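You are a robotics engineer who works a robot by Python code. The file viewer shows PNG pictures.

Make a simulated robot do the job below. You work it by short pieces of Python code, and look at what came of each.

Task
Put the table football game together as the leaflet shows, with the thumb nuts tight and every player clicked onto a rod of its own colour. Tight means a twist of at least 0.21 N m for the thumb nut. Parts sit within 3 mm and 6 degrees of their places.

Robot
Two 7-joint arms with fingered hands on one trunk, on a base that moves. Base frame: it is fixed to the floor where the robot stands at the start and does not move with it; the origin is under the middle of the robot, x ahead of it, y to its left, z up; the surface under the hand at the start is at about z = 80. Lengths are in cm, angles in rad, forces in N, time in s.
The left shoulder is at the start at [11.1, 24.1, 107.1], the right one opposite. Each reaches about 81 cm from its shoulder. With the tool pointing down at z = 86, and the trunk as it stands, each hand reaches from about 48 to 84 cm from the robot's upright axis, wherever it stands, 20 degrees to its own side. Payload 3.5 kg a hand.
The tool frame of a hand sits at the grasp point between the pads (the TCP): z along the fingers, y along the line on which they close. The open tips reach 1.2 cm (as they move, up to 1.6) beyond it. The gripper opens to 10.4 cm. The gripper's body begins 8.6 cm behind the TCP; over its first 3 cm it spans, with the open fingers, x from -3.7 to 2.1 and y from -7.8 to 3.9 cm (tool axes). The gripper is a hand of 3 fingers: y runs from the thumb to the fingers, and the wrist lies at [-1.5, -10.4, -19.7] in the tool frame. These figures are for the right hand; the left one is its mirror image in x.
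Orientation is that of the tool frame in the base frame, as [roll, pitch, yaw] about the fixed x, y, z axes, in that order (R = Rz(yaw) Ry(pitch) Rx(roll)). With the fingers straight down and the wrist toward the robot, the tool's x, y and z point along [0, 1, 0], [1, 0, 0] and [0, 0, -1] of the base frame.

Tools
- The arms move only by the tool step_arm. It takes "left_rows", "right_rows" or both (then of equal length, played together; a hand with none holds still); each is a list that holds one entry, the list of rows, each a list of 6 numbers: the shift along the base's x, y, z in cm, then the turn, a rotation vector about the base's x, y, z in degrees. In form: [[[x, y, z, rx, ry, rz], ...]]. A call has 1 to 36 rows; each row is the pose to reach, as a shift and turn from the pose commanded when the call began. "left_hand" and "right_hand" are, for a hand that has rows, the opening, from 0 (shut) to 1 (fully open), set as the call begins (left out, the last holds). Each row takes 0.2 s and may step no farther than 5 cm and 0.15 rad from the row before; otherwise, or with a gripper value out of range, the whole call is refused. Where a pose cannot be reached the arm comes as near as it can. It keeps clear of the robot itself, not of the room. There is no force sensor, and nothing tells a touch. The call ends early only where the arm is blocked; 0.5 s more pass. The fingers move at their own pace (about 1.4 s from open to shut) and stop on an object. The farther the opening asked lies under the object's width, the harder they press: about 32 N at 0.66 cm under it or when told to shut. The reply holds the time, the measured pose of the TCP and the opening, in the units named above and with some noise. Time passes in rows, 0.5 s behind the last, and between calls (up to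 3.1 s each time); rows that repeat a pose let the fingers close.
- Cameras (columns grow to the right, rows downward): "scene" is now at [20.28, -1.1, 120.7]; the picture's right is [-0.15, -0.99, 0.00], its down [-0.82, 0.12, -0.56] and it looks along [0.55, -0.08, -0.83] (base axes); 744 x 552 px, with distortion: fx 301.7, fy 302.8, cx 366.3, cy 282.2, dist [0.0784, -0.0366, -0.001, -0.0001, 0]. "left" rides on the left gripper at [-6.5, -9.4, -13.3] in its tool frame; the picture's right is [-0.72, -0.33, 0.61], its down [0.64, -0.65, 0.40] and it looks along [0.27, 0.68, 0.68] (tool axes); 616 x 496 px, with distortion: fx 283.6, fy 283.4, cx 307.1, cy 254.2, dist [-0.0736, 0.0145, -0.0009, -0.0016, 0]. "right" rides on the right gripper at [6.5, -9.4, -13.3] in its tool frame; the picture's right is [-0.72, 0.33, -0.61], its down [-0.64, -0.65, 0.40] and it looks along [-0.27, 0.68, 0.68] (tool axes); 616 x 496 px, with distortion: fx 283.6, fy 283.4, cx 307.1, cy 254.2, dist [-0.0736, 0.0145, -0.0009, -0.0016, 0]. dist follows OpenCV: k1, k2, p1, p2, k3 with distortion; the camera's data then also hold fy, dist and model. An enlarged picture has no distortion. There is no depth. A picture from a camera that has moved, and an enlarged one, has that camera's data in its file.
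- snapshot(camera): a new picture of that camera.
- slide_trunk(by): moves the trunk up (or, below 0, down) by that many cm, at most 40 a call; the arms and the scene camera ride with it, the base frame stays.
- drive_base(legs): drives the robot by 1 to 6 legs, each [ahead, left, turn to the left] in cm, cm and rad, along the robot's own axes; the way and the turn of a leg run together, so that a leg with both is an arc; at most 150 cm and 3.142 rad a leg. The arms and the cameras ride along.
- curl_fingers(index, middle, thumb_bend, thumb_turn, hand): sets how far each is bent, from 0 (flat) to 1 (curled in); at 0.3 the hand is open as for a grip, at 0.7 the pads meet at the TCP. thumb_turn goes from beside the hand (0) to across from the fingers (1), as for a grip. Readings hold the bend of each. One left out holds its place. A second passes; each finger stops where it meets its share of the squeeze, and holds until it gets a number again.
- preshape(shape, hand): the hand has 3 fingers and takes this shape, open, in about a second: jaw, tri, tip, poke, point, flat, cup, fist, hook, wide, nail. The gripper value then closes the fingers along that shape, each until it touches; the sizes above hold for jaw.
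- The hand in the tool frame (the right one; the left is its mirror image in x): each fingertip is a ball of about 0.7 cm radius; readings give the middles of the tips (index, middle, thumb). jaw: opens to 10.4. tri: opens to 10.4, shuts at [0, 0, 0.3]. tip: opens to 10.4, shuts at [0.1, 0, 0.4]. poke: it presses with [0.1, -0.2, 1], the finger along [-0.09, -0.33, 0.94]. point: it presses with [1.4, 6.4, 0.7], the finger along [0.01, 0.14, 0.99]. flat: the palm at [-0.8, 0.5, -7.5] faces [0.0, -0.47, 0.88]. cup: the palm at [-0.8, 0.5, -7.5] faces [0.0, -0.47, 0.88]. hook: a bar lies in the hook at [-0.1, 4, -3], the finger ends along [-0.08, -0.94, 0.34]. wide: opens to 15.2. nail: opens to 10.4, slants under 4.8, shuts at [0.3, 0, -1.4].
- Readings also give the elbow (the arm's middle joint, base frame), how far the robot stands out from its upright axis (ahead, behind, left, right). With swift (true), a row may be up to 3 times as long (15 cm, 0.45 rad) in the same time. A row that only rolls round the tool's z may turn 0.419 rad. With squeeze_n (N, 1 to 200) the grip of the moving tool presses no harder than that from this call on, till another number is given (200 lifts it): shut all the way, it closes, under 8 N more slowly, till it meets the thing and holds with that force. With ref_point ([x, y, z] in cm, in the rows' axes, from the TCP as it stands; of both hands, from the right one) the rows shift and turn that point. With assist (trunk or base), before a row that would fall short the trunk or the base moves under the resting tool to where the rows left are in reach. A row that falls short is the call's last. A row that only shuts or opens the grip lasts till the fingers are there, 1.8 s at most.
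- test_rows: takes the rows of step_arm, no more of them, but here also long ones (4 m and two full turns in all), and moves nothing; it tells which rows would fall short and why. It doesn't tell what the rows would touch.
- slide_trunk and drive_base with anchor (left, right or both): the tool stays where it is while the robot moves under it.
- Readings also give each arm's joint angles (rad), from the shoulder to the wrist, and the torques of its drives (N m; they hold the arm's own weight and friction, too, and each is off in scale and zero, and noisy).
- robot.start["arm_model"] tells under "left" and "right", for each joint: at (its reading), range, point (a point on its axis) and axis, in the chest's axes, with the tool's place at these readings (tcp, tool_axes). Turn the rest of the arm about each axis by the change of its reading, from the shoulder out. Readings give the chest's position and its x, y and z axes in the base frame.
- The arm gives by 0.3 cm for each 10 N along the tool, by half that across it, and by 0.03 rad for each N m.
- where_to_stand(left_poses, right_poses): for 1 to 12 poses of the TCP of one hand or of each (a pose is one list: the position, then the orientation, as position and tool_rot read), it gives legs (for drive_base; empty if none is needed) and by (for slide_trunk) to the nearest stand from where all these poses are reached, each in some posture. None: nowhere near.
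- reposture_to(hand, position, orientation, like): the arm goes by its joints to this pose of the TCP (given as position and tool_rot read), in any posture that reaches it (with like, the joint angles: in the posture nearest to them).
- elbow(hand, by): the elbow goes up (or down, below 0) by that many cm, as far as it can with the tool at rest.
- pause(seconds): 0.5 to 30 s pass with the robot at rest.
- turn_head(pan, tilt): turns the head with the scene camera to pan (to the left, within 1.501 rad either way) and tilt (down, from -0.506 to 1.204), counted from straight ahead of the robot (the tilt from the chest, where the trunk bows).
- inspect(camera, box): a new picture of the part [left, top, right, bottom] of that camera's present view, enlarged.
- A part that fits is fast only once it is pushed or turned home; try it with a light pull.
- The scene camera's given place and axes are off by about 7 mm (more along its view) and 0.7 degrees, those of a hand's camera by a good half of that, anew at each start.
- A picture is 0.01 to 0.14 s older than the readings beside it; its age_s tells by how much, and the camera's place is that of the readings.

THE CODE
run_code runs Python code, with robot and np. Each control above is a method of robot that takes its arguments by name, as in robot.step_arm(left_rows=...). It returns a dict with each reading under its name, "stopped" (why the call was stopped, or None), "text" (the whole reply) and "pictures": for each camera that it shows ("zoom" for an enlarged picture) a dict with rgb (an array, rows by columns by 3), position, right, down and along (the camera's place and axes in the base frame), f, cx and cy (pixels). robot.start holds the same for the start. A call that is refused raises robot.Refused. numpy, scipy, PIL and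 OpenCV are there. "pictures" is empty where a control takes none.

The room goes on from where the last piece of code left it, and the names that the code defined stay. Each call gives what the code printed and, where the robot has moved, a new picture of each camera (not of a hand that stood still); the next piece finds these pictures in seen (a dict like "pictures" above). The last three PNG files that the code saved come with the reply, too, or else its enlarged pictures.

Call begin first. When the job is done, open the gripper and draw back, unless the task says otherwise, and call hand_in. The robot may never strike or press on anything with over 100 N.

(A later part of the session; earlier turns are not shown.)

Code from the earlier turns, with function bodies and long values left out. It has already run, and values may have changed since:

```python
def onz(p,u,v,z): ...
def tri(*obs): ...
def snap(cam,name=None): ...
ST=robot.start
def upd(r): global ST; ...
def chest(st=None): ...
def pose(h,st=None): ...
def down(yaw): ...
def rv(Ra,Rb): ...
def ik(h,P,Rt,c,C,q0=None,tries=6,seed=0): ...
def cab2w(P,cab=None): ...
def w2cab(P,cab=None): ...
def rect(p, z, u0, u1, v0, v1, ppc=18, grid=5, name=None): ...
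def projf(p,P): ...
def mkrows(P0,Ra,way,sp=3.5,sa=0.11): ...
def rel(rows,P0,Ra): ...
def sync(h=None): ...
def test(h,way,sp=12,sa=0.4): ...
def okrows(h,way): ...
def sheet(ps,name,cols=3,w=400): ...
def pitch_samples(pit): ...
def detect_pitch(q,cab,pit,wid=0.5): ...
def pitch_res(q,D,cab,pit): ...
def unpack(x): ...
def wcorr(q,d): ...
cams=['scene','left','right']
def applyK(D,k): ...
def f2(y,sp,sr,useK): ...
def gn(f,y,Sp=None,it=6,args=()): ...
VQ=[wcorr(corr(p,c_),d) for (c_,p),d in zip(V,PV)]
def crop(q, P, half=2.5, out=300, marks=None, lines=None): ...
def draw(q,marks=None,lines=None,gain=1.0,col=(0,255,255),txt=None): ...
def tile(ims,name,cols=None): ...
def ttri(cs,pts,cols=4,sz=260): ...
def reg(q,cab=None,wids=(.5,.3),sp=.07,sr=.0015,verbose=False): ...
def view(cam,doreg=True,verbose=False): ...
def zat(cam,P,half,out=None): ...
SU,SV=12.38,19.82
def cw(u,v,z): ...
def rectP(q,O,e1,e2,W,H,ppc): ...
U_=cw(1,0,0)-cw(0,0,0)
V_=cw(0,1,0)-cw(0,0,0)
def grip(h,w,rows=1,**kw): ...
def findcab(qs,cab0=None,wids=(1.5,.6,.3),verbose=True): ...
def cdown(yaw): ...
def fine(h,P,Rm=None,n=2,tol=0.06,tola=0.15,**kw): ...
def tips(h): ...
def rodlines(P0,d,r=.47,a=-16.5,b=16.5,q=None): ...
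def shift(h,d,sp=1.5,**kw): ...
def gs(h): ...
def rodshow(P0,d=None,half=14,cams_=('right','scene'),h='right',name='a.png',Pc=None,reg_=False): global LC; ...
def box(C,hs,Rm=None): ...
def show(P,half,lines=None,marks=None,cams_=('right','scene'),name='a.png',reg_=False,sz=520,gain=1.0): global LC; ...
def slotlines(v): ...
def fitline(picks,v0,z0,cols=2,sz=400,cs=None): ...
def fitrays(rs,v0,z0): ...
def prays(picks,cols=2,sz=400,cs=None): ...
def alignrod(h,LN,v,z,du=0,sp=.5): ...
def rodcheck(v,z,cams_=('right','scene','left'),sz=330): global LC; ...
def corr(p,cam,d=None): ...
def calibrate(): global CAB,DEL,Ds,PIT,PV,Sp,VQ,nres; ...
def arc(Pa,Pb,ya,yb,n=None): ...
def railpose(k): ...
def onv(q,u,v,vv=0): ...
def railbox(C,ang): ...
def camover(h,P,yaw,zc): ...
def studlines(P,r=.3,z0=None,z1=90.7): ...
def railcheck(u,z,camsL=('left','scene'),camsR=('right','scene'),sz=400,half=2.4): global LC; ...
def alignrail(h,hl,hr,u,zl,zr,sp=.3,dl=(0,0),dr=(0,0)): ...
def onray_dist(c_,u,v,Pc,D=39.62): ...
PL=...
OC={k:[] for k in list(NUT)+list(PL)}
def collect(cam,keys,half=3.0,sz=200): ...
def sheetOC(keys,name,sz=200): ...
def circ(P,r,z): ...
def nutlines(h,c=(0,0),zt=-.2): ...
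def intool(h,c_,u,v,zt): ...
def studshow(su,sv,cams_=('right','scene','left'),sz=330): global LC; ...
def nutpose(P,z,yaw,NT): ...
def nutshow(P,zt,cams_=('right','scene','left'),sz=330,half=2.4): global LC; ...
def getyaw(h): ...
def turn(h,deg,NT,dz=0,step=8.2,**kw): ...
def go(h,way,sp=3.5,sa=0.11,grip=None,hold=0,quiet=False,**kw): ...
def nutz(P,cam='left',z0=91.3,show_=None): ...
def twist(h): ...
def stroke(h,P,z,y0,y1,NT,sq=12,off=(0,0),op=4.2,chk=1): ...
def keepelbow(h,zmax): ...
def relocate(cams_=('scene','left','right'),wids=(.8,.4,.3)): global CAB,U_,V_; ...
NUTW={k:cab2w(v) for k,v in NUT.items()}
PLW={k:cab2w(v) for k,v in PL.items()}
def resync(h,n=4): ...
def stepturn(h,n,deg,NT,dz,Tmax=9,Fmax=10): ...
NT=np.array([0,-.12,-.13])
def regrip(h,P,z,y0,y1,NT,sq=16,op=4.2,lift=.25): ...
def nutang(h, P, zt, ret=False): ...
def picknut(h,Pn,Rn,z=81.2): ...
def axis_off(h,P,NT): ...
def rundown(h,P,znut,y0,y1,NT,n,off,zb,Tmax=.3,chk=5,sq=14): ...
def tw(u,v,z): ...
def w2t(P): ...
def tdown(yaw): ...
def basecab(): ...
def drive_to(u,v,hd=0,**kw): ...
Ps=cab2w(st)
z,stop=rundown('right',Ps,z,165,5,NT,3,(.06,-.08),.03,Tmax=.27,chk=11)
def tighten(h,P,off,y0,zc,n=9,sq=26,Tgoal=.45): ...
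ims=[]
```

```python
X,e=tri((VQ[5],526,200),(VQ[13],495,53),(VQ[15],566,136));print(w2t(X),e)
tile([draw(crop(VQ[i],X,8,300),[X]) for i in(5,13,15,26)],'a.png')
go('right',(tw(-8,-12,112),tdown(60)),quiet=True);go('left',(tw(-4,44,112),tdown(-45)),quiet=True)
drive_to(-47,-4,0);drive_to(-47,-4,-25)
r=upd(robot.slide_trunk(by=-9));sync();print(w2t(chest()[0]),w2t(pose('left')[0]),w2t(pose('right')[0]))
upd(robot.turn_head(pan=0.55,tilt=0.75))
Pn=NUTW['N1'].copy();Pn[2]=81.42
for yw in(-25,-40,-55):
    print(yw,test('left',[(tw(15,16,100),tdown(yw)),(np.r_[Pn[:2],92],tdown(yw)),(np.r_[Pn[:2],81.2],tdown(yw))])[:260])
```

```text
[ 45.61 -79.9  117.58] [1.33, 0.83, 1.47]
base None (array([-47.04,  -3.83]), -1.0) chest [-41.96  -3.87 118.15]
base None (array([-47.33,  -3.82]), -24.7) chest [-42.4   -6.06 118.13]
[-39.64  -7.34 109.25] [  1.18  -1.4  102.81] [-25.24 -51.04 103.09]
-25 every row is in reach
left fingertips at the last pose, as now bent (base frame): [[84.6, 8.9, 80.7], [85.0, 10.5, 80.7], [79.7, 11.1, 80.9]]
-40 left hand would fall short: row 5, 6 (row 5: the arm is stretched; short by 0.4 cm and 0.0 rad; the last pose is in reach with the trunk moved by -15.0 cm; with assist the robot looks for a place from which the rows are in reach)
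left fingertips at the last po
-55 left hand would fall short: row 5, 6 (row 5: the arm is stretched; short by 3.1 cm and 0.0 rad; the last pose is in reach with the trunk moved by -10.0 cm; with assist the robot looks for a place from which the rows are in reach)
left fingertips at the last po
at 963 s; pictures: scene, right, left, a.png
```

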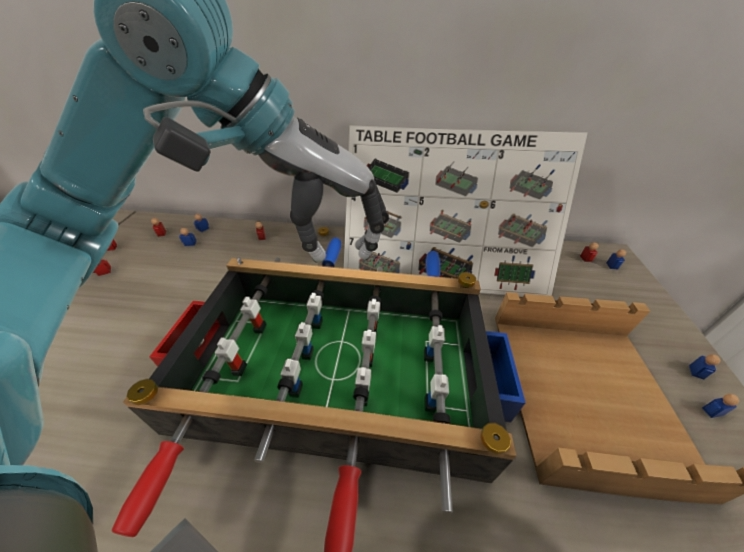

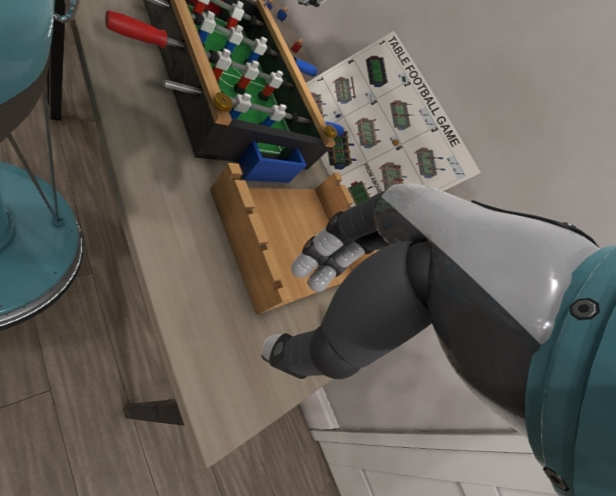

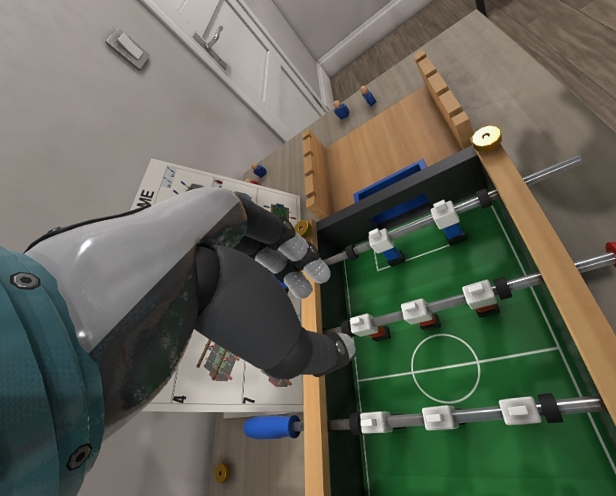

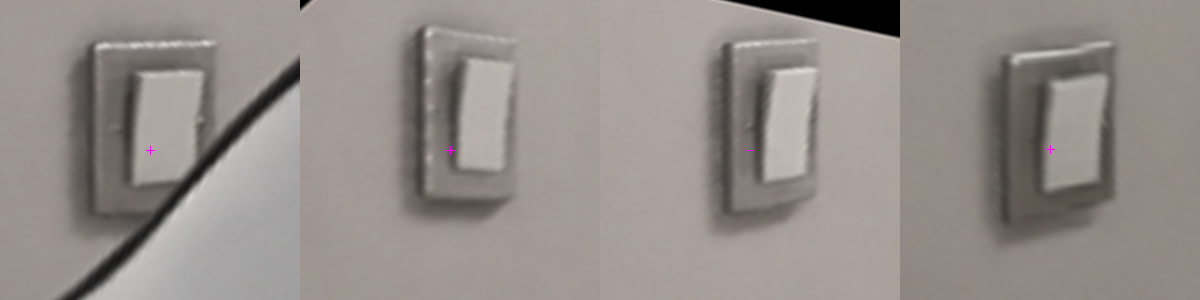

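```python
cs=[crop(VQ[i],X,8,300) for i in(5,13,15,26)]
Xw,e=tri((cs[0],94,44),(cs[1],125,28),(cs[2],129,43),(cs[3],108,55));print('plate',w2t(Xw),e)
Rn=tdown(-32)
way=[(tw(15,16,100),Rn),(np.r_[Pn[:2],90]-tw(3,0,0)+tw(0,0,0),Rn),(np.r_[Pn[:2],86]-tw(1.5,0,0)+tw(0,0,0),Rn)]
if okrows('left',way+[(np.r_[Pn[:2],81.2],Rn)]):
    grip('left',4.0);go('left',way,sp=3);resync('left')
    show(np.r_[Pn[:2],81],3,[circ(Pn,1.38,81.42),circ(Pn,.32,81.42)],tips('left'),('left','scene'))
    print(w2t(ST['left_elbow']))
```

```text
plate [ 43.03 -73.61 123.45] [0.09, 0.09, 0.04, 0.1]
left at [36.39 11.31 86.03] err [0.12 0.05 0.03] [-0.09  0.38 -0.05] w 3.86
resync [ 0.08  0.07 -0.06] [0.04 0.05 0.09] [-0.07  0.37 -0.05]
[  0.59  21.49 101.85]
at 970 s; pictures: scene, left, a.png
```

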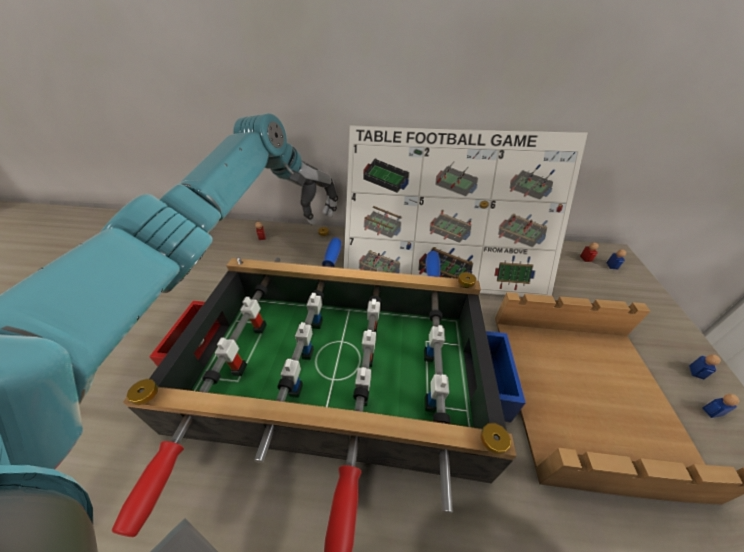

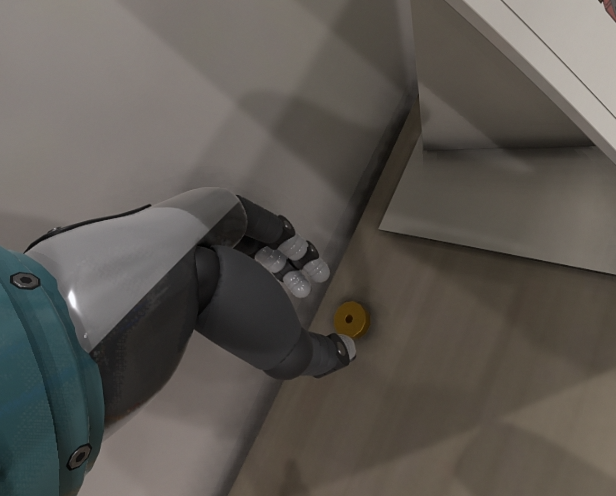

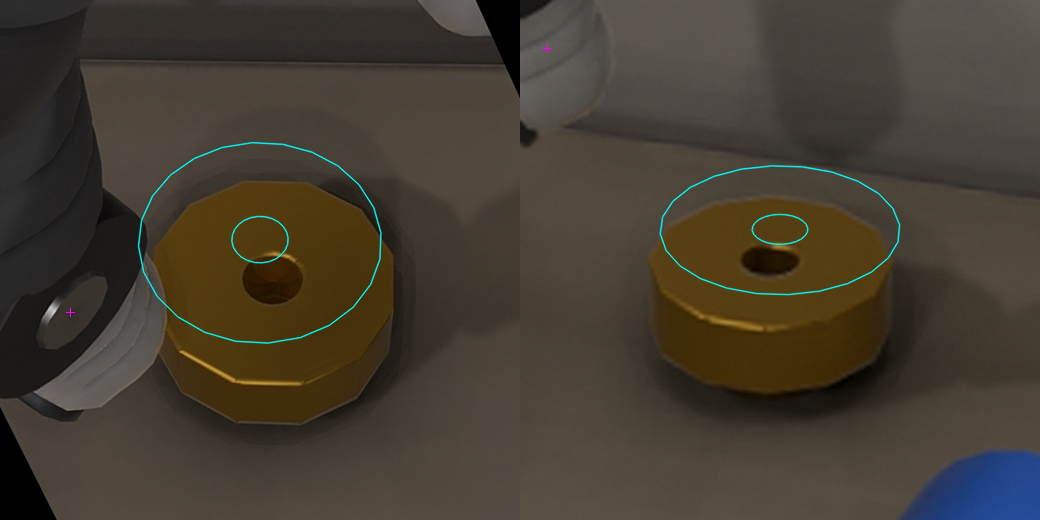

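```python
Pn,e=tri((LC[0],272,278),(LC[1],250,260));print(w2t(Pn),e);Pn=onz(LC[0],272,278,81.42);print(w2t(Pn))
go('left',[(tw(32,12,92),Rn),(tw(14,24,102),tdown(-45))],quiet=True)
drive_to(-47.3,-3.8,-38)
Rn=tdown(-52)
way=[(tw(15,16,100),Rn),(np.r_[Pn[:2],90]-tw(3,0,0)+tw(0,0,0),Rn),(np.r_[Pn[:2],85]-tw(.7,0,0)+tw(0,0,0),Rn)]
print(test('left',way+[(np.r_[Pn[:2],81.2],Rn)]))
upd(robot.turn_head(pan=0.8,tilt=0.75))
```

```text
[37.09 10.62 81.36] [0.06, 0.06]
[37.09 10.56 81.42]
base None (array([-47.3 ,  -3.72]), -37.9) chest [-40.28  -9.2  108.74]
every row is in reach
left fingertips at the last pose, as now bent (base frame): [[83.1, 7.7, 80.8], [84.3, 8.9, 80.8], [79.6, 12.0, 80.9]]
at 975 s; pictures: scene, right, left
```

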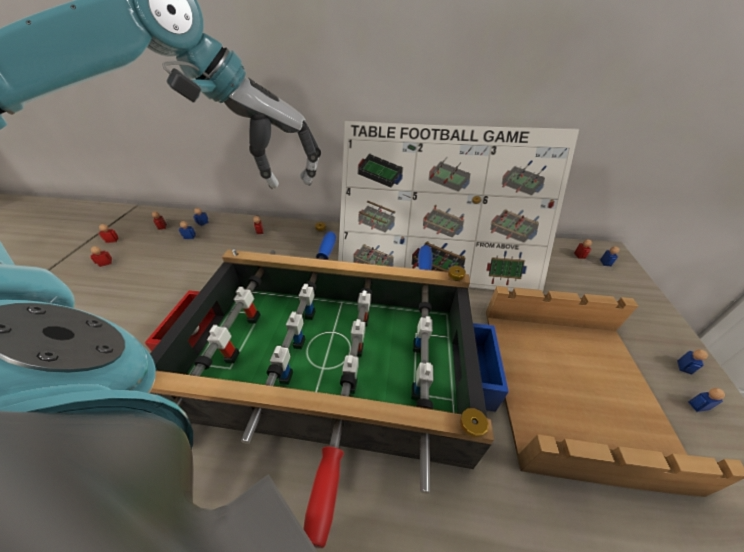

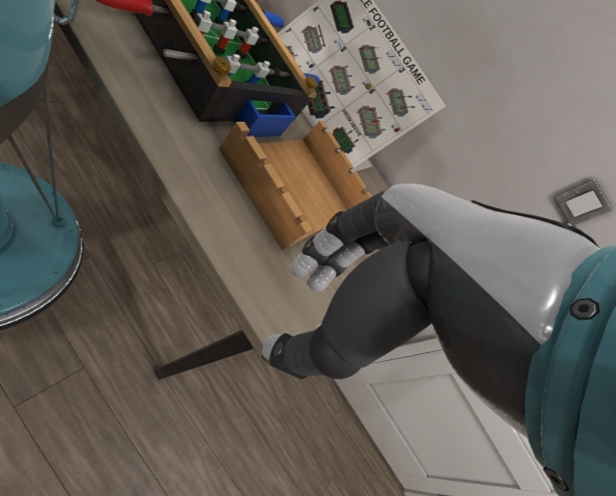

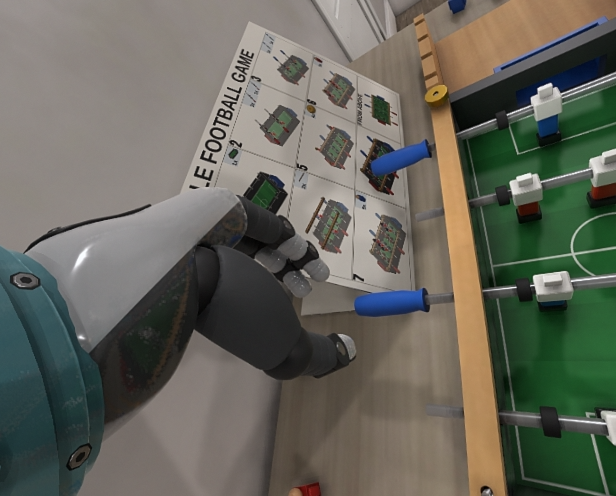

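```python
go('left',way,sp=2.5);resync('left');print(w2t(ST['left_elbow']))
go('left',(np.r_[Pn[:2],84],Rn),sp=1);print(twist('left'))
show(np.r_[Pn[:2],81],3,[circ(Pn,1.38,81.42),circ(Pn,.32,81.42)],tips('left'),('left','scene'))
```

```text
left at [36.33 11.22 85.12] err [-0.22  0.05  0.12] [ 0.07 -0.01 -0.22] w 3.86
resync [-0.13 -0.    0.08] [0.09 0.03 0.08] [ 0.17 -0.07 -0.22]
[  3.21  20.62 102.75]
left at [37.37 11.21 84.02] err [0.12 0.08 0.02] [-0.07  0.01  0.12] w 3.86
(np.float64(0.09624828014427908), array([-1.25,  3.31, -1.81]))
at 982 s; pictures: scene, left, a.png
```

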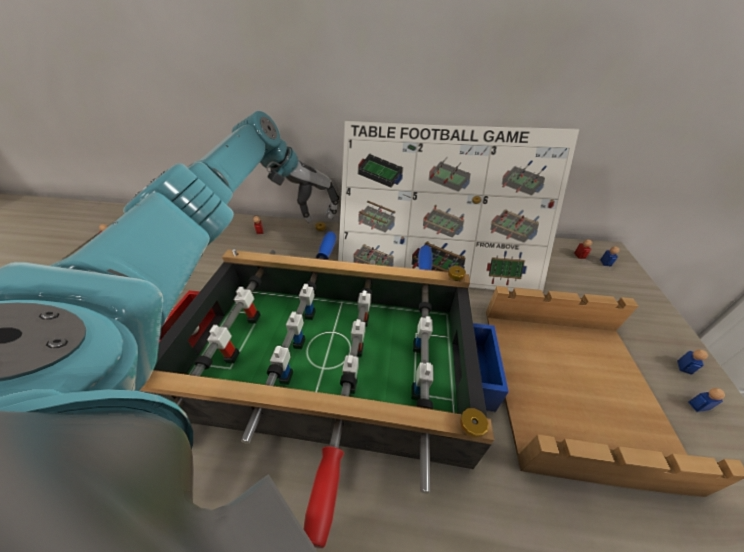

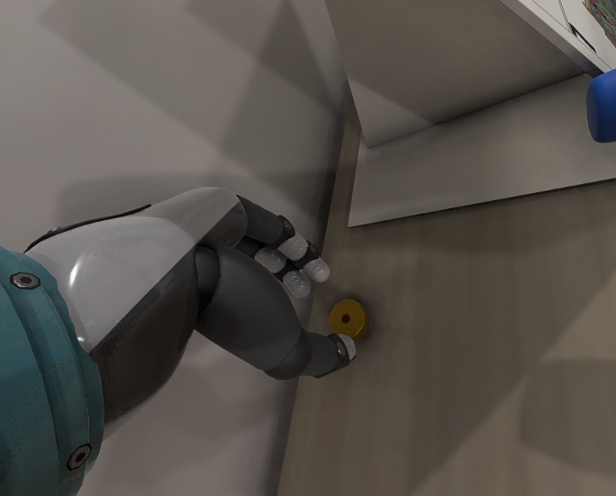

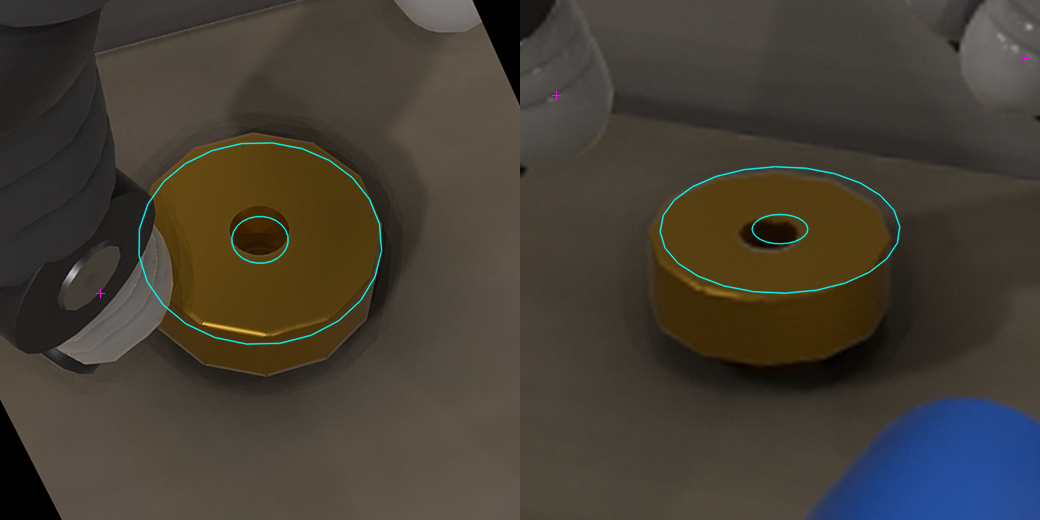

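```python
picknut('left',Pn,Rn)
go('left',[(tw(33,12,92),Rn),(tw(10,26,103),tdown(-45))],sp=2.5);gs('left')
r=upd(robot.slide_trunk(by=9));sync()
drive_to(-47.3,-3.8,0);drive_to(-47,16,0)
upd(robot.turn_head(pan=0,tilt=0.95));print(w2t(pose('left')[0]),w2t(pose('right')[0]));gs('left')
```

```text
left w 2.41 tips [[-0.92, 1.75, 0.39], [0.72, 1.89, 0.45], [0.02, -2.12, 0.28]] tq [14.29, 4.35, 1.99, 1.95, 0.72, 0.34, 0.05]
left w 1.86 tips [[-0.97, 1.54, 0.51], [0.84, 1.33, 0.3], [0.08, -1.85, 0.18]] tq [14.0, 4.52, 2.42, 2.3, 0.8, 0.33, 0.1]
left at [  9.96  26.01 102.9 ] err [ 0.05 -0.17 -0.1 ] [-0.32 -0.17 -0.11] w 1.7
left w 1.7 tips [[-0.97, 1.54, 0.51], [0.86, 1.42, 0.3], [0.0, -1.88, 0.27]] tq [-4.08, 3.36, 4.75, -2.89, 0.82, 0.41, 0.09]
base None (array([-47.5 ,  -3.85]), -0.3) chest [-41.82  -3.82 117.81]
base None (array([-46.66,  15.93]), -0.4) chest [-41.29  16.1  117.77]
[-20.04  74.96 111.82] [ -7.02 -17.68 111.91]
left w 1.7 tips [[-0.97, 1.54, 0.51], [0.86, 1.42, 0.3], [0.0, -1.88, 0.27]] tq [-1.84, 2.37, 4.63, -1.81, 0.6, 0.55, 0.07]
at 995 s; pictures: scene, right, left
```

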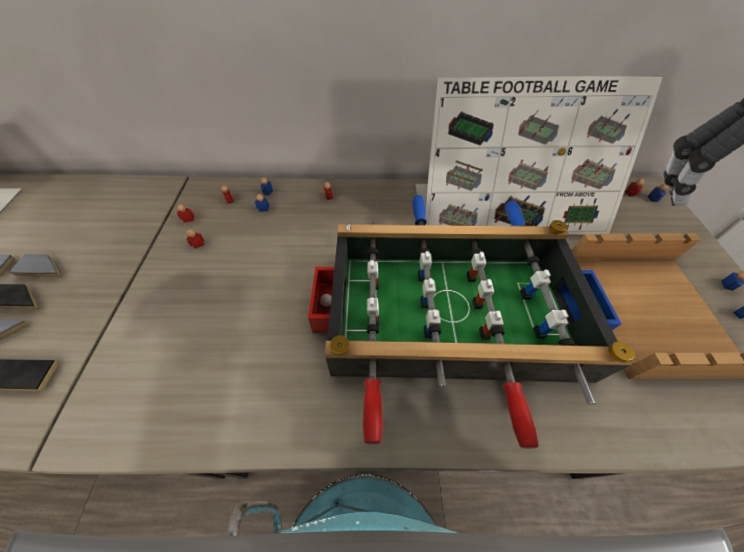

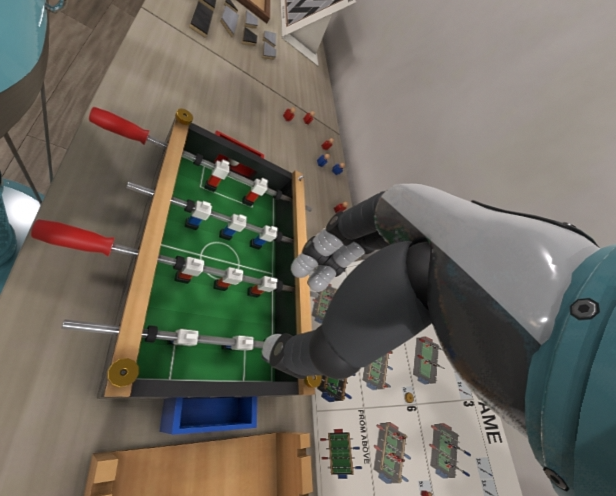

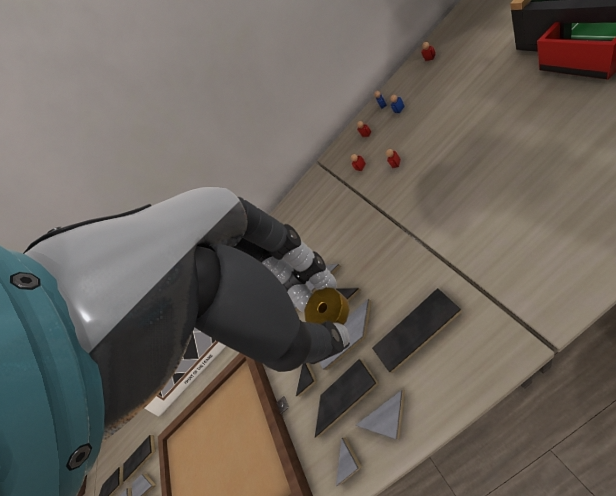

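```python
Ps=cw(SU,SV,0)
go('right',(cw(2,-8,102),cdown(55)),quiet=True)
go('left',[(cw(0,45,106),cdown(-30)),(np.r_[Ps[:2],99],cdown(-40))]);relocate();Ps=cw(SU,SV,0)
for yws in([-70,-90,-100,-110,-120],[0,30,50,60,70,80]):
    t=test('left',[(np.r_[Ps[:2],91.5],cdown(-40))]+[(np.r_[Ps[:2],91.5],cdown(y_)) for y_ in yws],sa=.9);print(yws,t[:130])
go('left',(np.r_[Ps[:2],96.3],cdown(-10)));go('left',(np.r_[Ps[:2],96.3],cdown(40)));resync('left')
print(ST['left_joint angles'],ST['left_elbow'])
ims=studshow(1,1,('left','scene','right'));LS=LC
go('left',nutpose(Ps,92.6,40,NT),sp=1.2,hold=1)
tile(ims+nutshow(Ps,92.65,('left','scene','right')),'a.png',3)
```

```text
left at [12.48 19.87 99.03] err [0.09 0.06 0.03] [ 0.18 -0.15  0.13] w 1.69
cab 46.91 -7.01 9.39 n=531 rms 0.055
[-70, -90, -100, -110, -120] left hand would fall short: row 6 (row 6: the arm is stretched; short by 0.2 cm and 0.175 rad; the last pose is in reach with the 
[0, 30, 50, 60, 70, 80] every row is in reach
left fingertips at the last pose, as now bent (base frame): [[56.9, 15.9, 91.2], [55.1, 15.8, 91.2], [56.0, 
left at [12.67 19.74 96.47] err [ 0.3  -0.03  0.17] [-0.12 -0.09 -0.12] w 1.79
left at [12.4  19.79 96.55] err [ 0.02 -0.03  0.25] [ 0.1   0.06 -0.04] w 1.8
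resync [ 0.17 -0.09  0.21] [0.08 0.04 0.06] [ 0.17  0.16 -0.19]
[1.569, 0.051, -1.382, 1.272, 0.728, -1.855, 1.74] [30.79, 29.49, 113.2]
reg left 49 0.005 [ 0.04 -0.01 -0.01] [-0.01 -0.02 -0.02]
reg scene 148 0.046 [ 0.04 -0.01  0.05] [ 0.06 -0.05 -0.03]
reg right 234 0.022 [-0.01  0.01  0.03] [0.07 0.04 0.04]
left at [12.4  20.02 92.55] err [-0.1   0.11 -0.05] [-0.32  0.12  0.36] w 1.88
at 1009 s; pictures: scene, right, left, a.png
```

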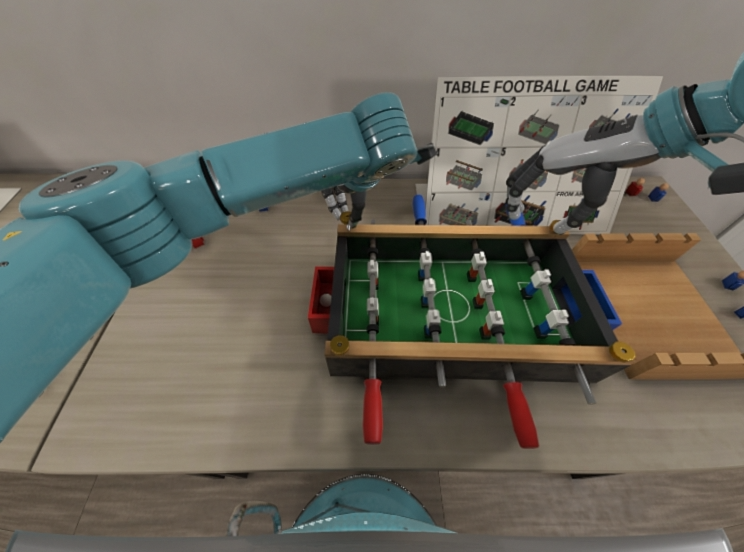

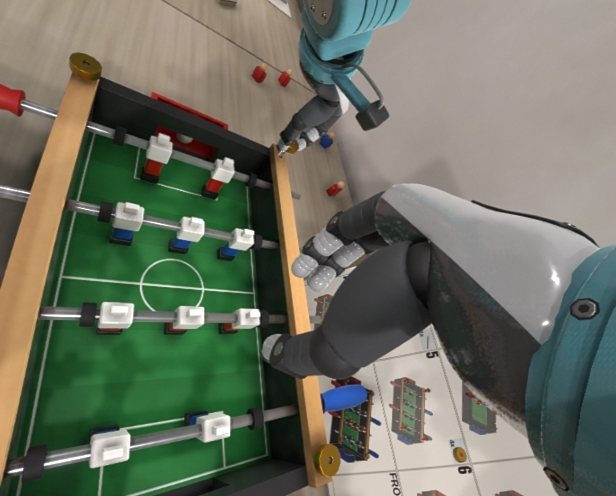

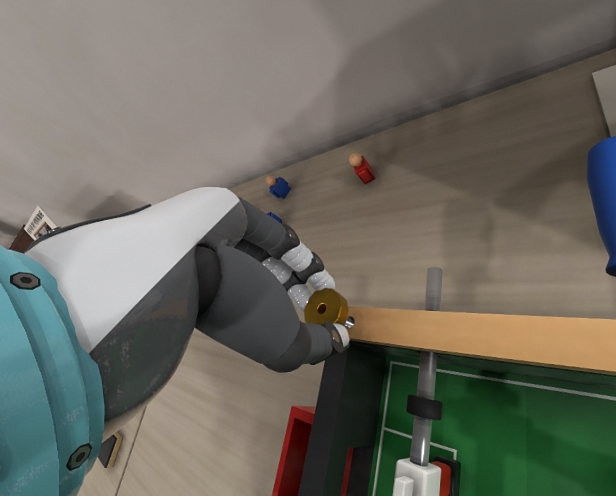

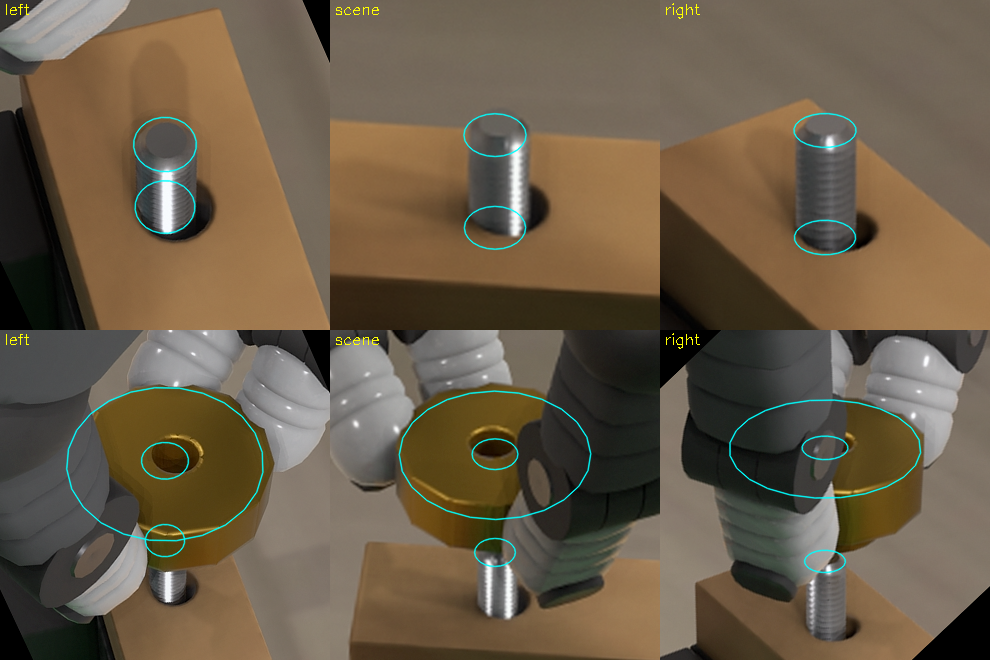

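```python
st,e=ttri(LS,[(166,140),(498,127),(826,128)],3,330);print('stud',st,e)
nh,e=ttri(LC,[(176,125),(493,113),(832,116)],3,330);print('nut',nh,e,(cab2w(nh)-pose('left')[0])@pose('left')[1])
d=st-nh;Ps=cab2w(st)
shift('left',d[0]*U_+d[1]*V_+[0,0,92.35-nh[2]],sp=.2,hold=1,quiet=True)
tile(nutshow(Ps,92.35,cams_=('left','scene','right'),sz=420,half=2.1),'a.png')
```

```text
stud [12.39 19.8  90.76] [0.02, 0.02, 0.03]
nut [12.56 19.86 92.64] [0.01, 0.04, 0.05] [-0.23  0.02 -0.09]
at 1010 s; pictures: scene, a.png
```

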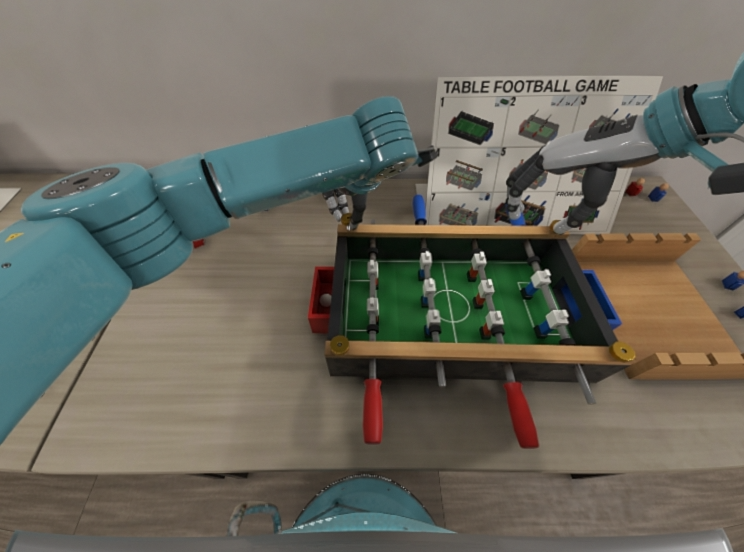

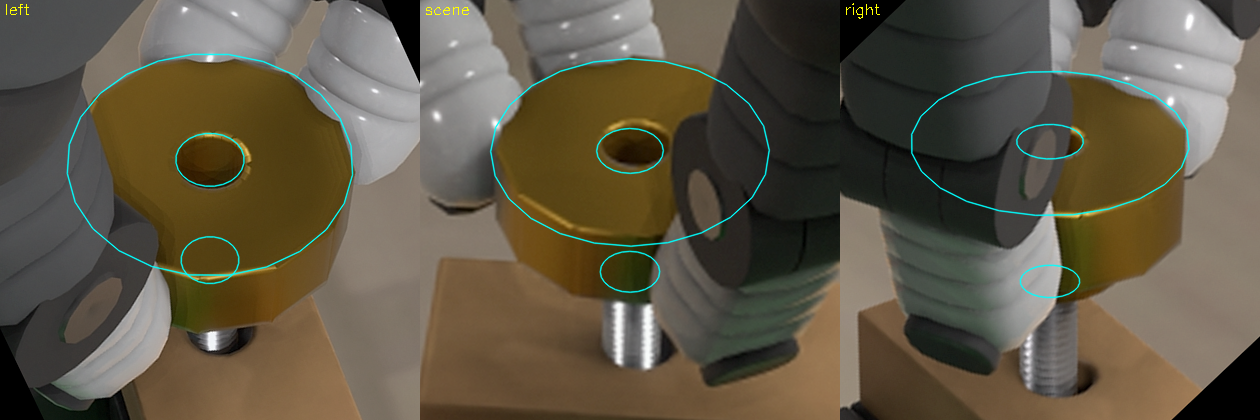

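```python
NL=np.array([-.17,-.02,-.1])
shift('left',[0,0,-.6],sp=.1,hold=1);print(twist('left'),axis_off('left',Ps,NL))
ims=nutshow(Ps,91.75,cams_=('left','scene','right'))
stop=stepturn('left',5,-20,NL,-.09,Tmax=.35)
if not stop: stop=stepturn('left',2,-20,NL,-.01,Tmax=.35)
ims+=nutshow(Ps,91.37,cams_=('left','scene','right'));tile(ims,'a.png',3)
```

```text
left at [12.34 19.96 91.68] err [ 0.02  0.13 -0.03] [-0.24  0.13  0.3 ] w 1.61
(np.float64(0.006573056435018233), array([-1.31,  2.11, -1.19])) (array([ 0.01, -0.11]), np.float64(91.81085923630651))
   20 T 0.09 F [-0.6   0.8  -0.46] dP [-0.13 -0.12  0.06] dyaw 0.2 [-0.73  0.93  0.01] [ 1.17  1.21 -1.54] [0.48 0.34 0.21]
   -0 T -0.10 F [-1.39  0.99 -0.62] dP [-0.01  0.02 -0.12] dyaw 0.3 [-0.96  0.91 -0.02] [ 1.19  1.09 -1.57] [0.34 0.23 0.35]
  -20 T -0.00 F [-1.99  1.22 -0.78] dP [-0.08 -0.06  0.05] dyaw 0.2 [-0.81  0.91  0.  ] [ 1.21  1.09 -1.7 ] [0.43 0.23 0.32]
  -40 T -0.03 F [-2.82  2.85 -1.69] dP [ 0.06 -0.03 -0.07] dyaw 0.5 [-0.81  0.91  0.  ] [ 1.21  1.09 -1.7 ] [0.43 0.23 0.32]
  -60 T 0.14 F [-5.36  1.73 -1.3 ] dP [-0.03 -0.06  0.02] dyaw 0.3 [-0.81  0.88  0.  ] [ 1.21  1.12 -1.7 ] [0.43 0.41 0.32]
  -80 T 0.14 F [-2.9   2.51 -1.52] dP [ 0.08 -0.15  0.01] dyaw 0.2 [-0.84  0.96  0.  ] [ 1.17  1.11 -1.7 ] [0.37 0.2  0.32]
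 -100 T 0.09 F [-1.34  1.26 -0.75] dP [-0.18 -0.1   0.03] dyaw 0.2 [-0.84  0.96  0.01] [ 1.17  1.11 -1.57] [0.37 0.2  0.28]
at 1018 s; pictures: scene, left, a.png
```

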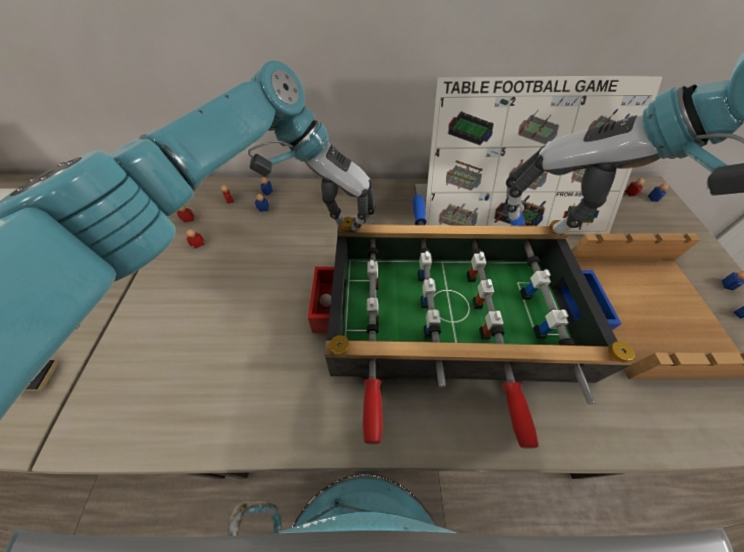

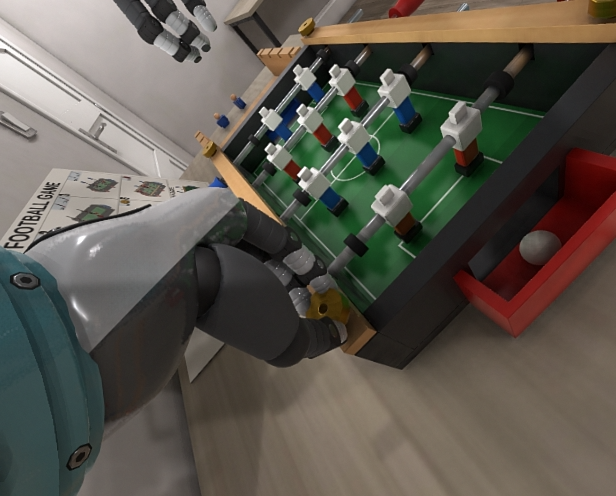

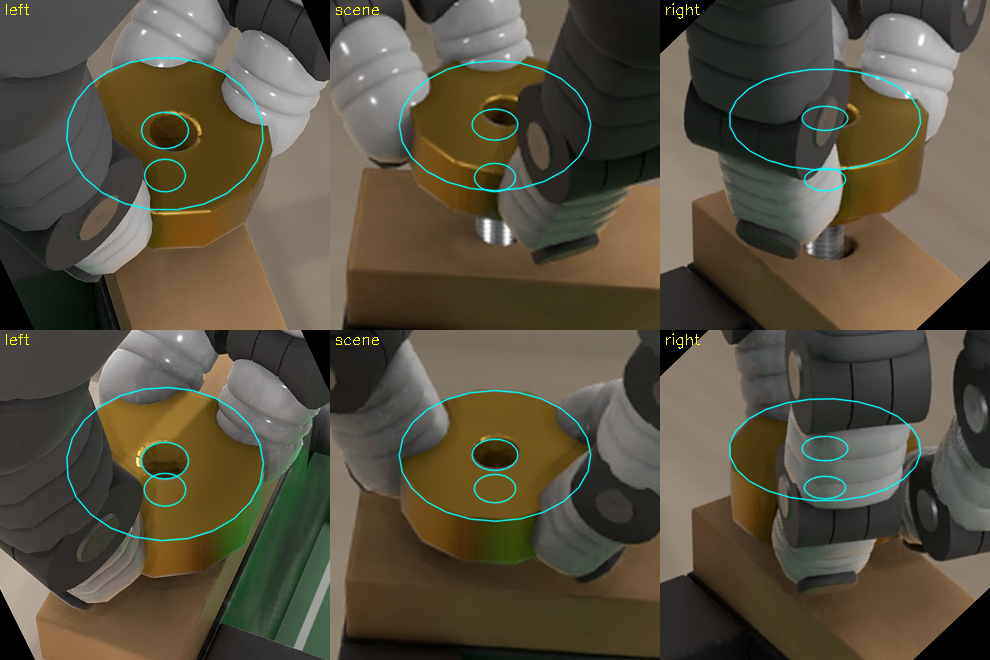

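```python
z,stop=rundown('left',Ps,91.35,60,-105,NT,2,(.0,-.03),-.02)
tile(nutshow(Ps,z,cams_=('left','scene','right')),'a.png');print(twist('left'))
```

```text
w 1.99 T0 0.08 T [0.11 0.07 0.07 0.09 0.06] F [5. 8. 6. 6. 4.] z 91.22 j6 -1.59..-0.89 znut 91.30
w 1.84 T0 -0.03 T [0.1  0.08 0.07 0.17 0.02] F [3. 2. 3. 6. 6.] z 91.30 j6 -1.57..-0.85 znut 91.26
(np.float64(0.016548280295511957), array([-5.09,  2.93, -1.9 ]))
at 1048 s; pictures: scene, left, a.png
```

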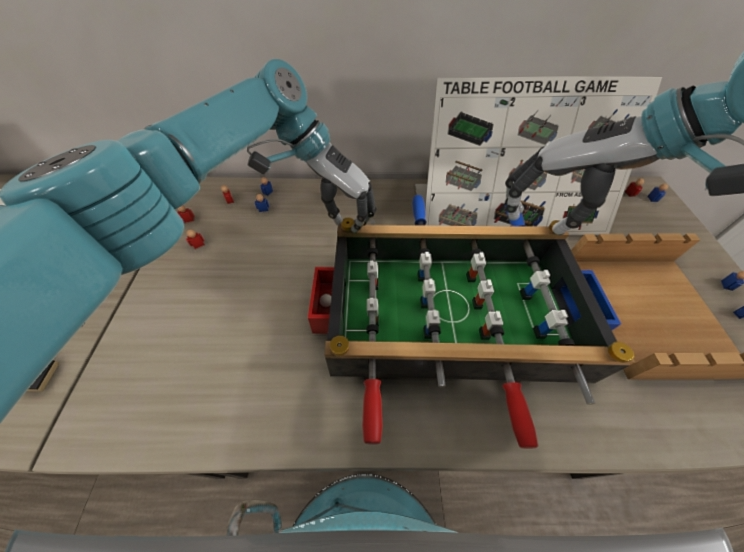

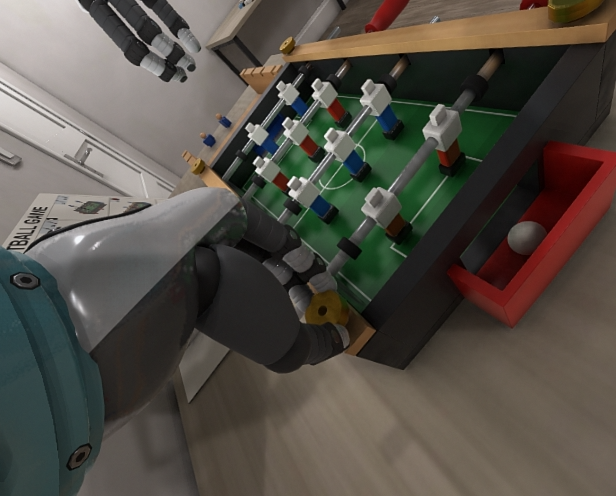

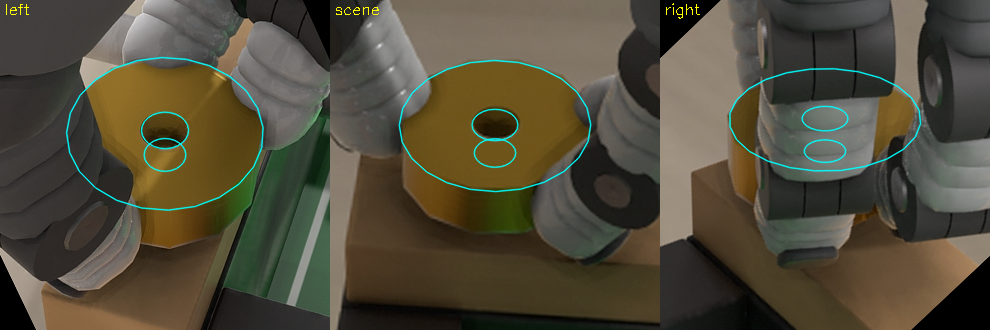

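```python
z,stop=rundown('left',Ps,z,60,-105,NT,5,(.0,-.03),-.02)
if not stop: z,stop=rundown('left',Ps,z,60,-105,NT,3,(.0,-.03),0,Tmax=.27,chk=11)
tile(nutshow(Ps,z,cams_=('left','scene')),'a.png');print(stop,twist('left'),getyaw('left'))
```

```text
w 1.70 T0 -0.02 T [-0.02  0.07  0.08  0.07  0.02] F [2. 2. 3. 4. 4.] z 91.21 j6 -1.54..-0.80 znut 91.21
w 1.96 T0 0.02 T [ 0.08  0.07 -0.02  0.15 -0.04] F [2. 3. 4. 7. 3.] z 91.11 j6 -1.53..-0.81 znut 91.17
w 1.96 T0 -0.05 T [0.07 0.05 0.05 0.17 0.01] F [6. 7. 6. 8. 7.] z 91.07 j6 -1.53..-0.79 znut 91.12
w 2.18 T0 0.03 T [0.11 0.01 0.06 0.16 0.08] F [5. 5. 6. 9. 8.] z 91.05 j6 -1.52..-0.78 znut 91.07
w 2.05 T0 0.02 T [ 0.11  0.06  0.1   0.21 -0.04] F [ 6.  3.  7. 10.  8.] z 91.11 j6 -1.50..-0.78 znut 91.03
w 2.18 T0 0.02 T [ 0.04  0.05  0.07 -0.    0.06  0.09  0.11  0.18  0.12  0.03  0.01] F [2. 2. 3. 4. 5. 6. 8. 9. 9. 9. 6.] z 91.02 j6 -1.67..-0.75 znut 90.98
w 2.28 T0 0.02 T [0.11 0.08 0.13 0.   0.04 0.04 0.18 0.19 0.26 0.28] F [2. 3. 3. 3. 4. 4. 7. 8. 8. 6.] z 91.04 j6 -1.67..-0.76 znut 90.94
True (np.float64(0.2833309252031998), array([-3.28,  4.81, -2.74])) -90.00000000000003
at 1156 s; pictures: scene, left, a.png
```

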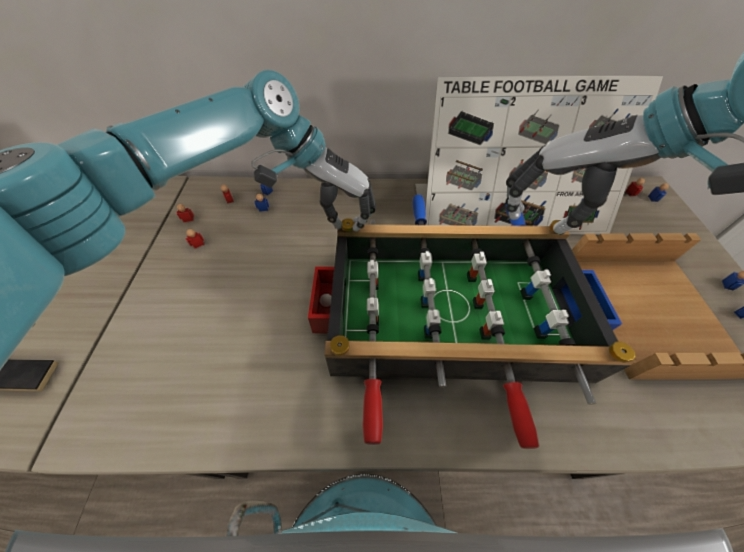

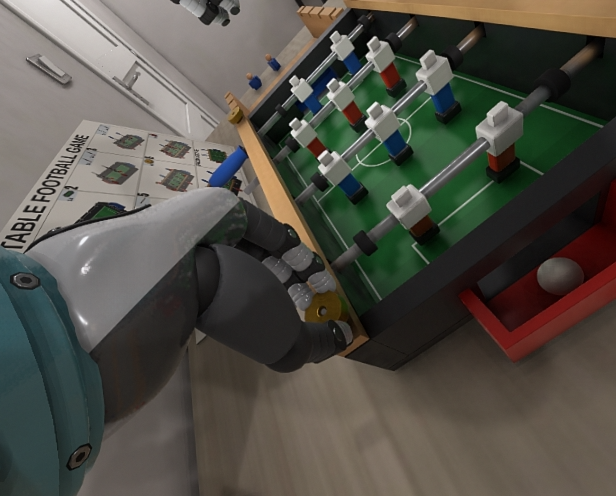

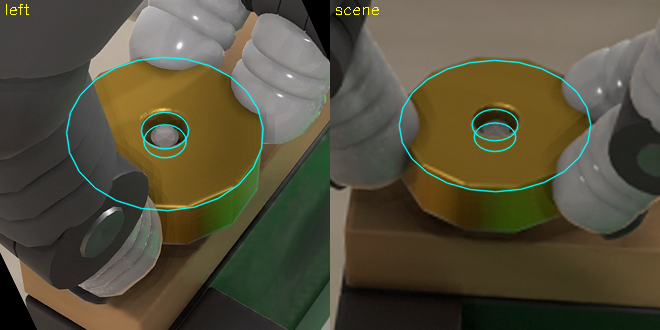

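```python
tighten('left',Ps,(0,-.03),35,91.0,n=9,Tgoal=.44)
```

```text
regrip w 2.15 T -0.06 F [-1.55  2.73 -1.53] z 90.95
   25 T 0.05 F [-3.14  3.15 -1.87] dP [-0.28 -0.09 -0.19] dyaw 0.5 [-0.67  0.96 -0.17] [ 1.68  1.31 -1.67] [0.41 0.35 0.32]
   15 T 0.26 F [-3.87  5.93 -3.37] dP [-0.31 -0.06 -0.23] dyaw 0.5 [-1.02  1.09 -0.42] [ 1.55  1.36 -1.66] [0.33 0.3  0.29]
    5 T 0.31 F [-3.92  5.77 -3.29] dP [-0.28  0.   -0.23] dyaw 0.6 [-1.02  1.09 -0.42] [ 1.55  1.21 -1.66] [0.33 0.35 0.29]
   -5 T 0.28 F [-3.9   3.92 -2.33] dP [-0.31  0.18 -0.06] dyaw 0.8 [-1.02  0.99 -0.31] [ 1.55  1.22 -1.67] [0.33 0.27 0.3 ]
  -15 T 0.34 F [-4.72  4.39 -2.63] dP [-0.29  0.18 -0.06] dyaw 0.8 [-1.02  0.99 -0.21] [ 1.55  1.22 -1.7 ] [0.33 0.27 0.31]
  -25 T 0.38 F [-4.3  4.4 -2.6] dP [-0.25  0.2  -0.07] dyaw 0.8 [-0.99  0.99 -0.06] [ 1.58  1.22 -1.68] [0.25 0.27 0.32]
  -35 T 0.44 F [-4.46  4.52 -2.68] dP [-0.2   0.12 -0.24] dyaw 1.0 [-0.96  0.99 -0.02] [ 1.47  1.22 -1.71] [0.27 0.27 0.34]
at 1168 s; pictures: scene, left, a.png
```

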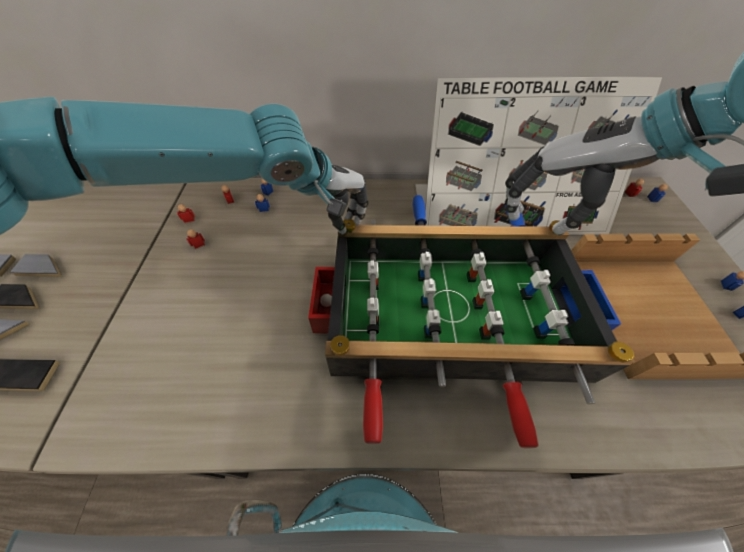

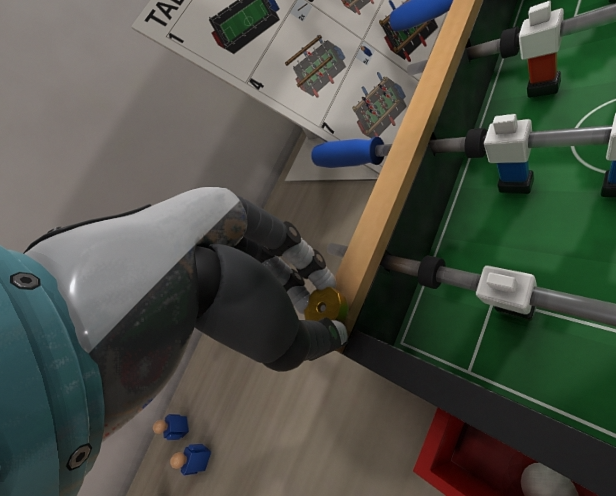

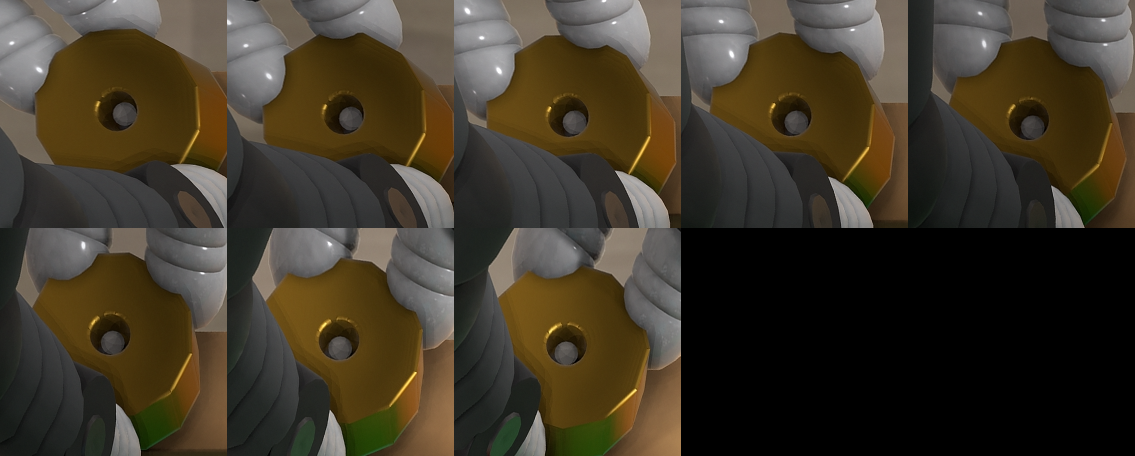

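```python
stepturn('left',2,-7,NT,0,Tmax=.5)
grip('left',4.4);shift('left',[0,0,2.5],sp=1,quiet=True);shift('left',[0,0,8],sp=3,quiet=True)
relocate()
for k in PL: PL[k]=w2cab(PLW[k])
keysL=['R1','B1','B2','R2','R3','R4']
for k in keysL:OC[k]=[]
for P,yw in[(tw(14,46,100),-10),(tw(14,62,100),-45),(tw(12,36,101),35)]:
    if okrows('left',(P,tdown(yw))):
        go('left',(P,tdown(yw)),hold=1,quiet=True);collect('left',keysL,half=3.2,sz=220)
go('left',(tw(-8,56,108),tdown(-40)));collect('scene',keysL,half=3.2,sz=220)
csP,n=sheetOC(keysL,'a.png',220)
```

```text
-42 T 0.52 F [-2.46  5.47 -3.02] dP [-0.15  0.18 -0.23] dyaw 1.1 [-1.04  0.99  0.06] [ 1.63  1.22 -1.77] [0.37 0.27 0.33]
cab 46.88 -7.05 9.40 n=522 rms 0.073
left at [ -8.73  55.81 107.81] err [-0.11 -0.21 -0.19] [-0.19  0.01 -0.02] w 4.53
at 1183 s; pictures: scene, left, a.png
```

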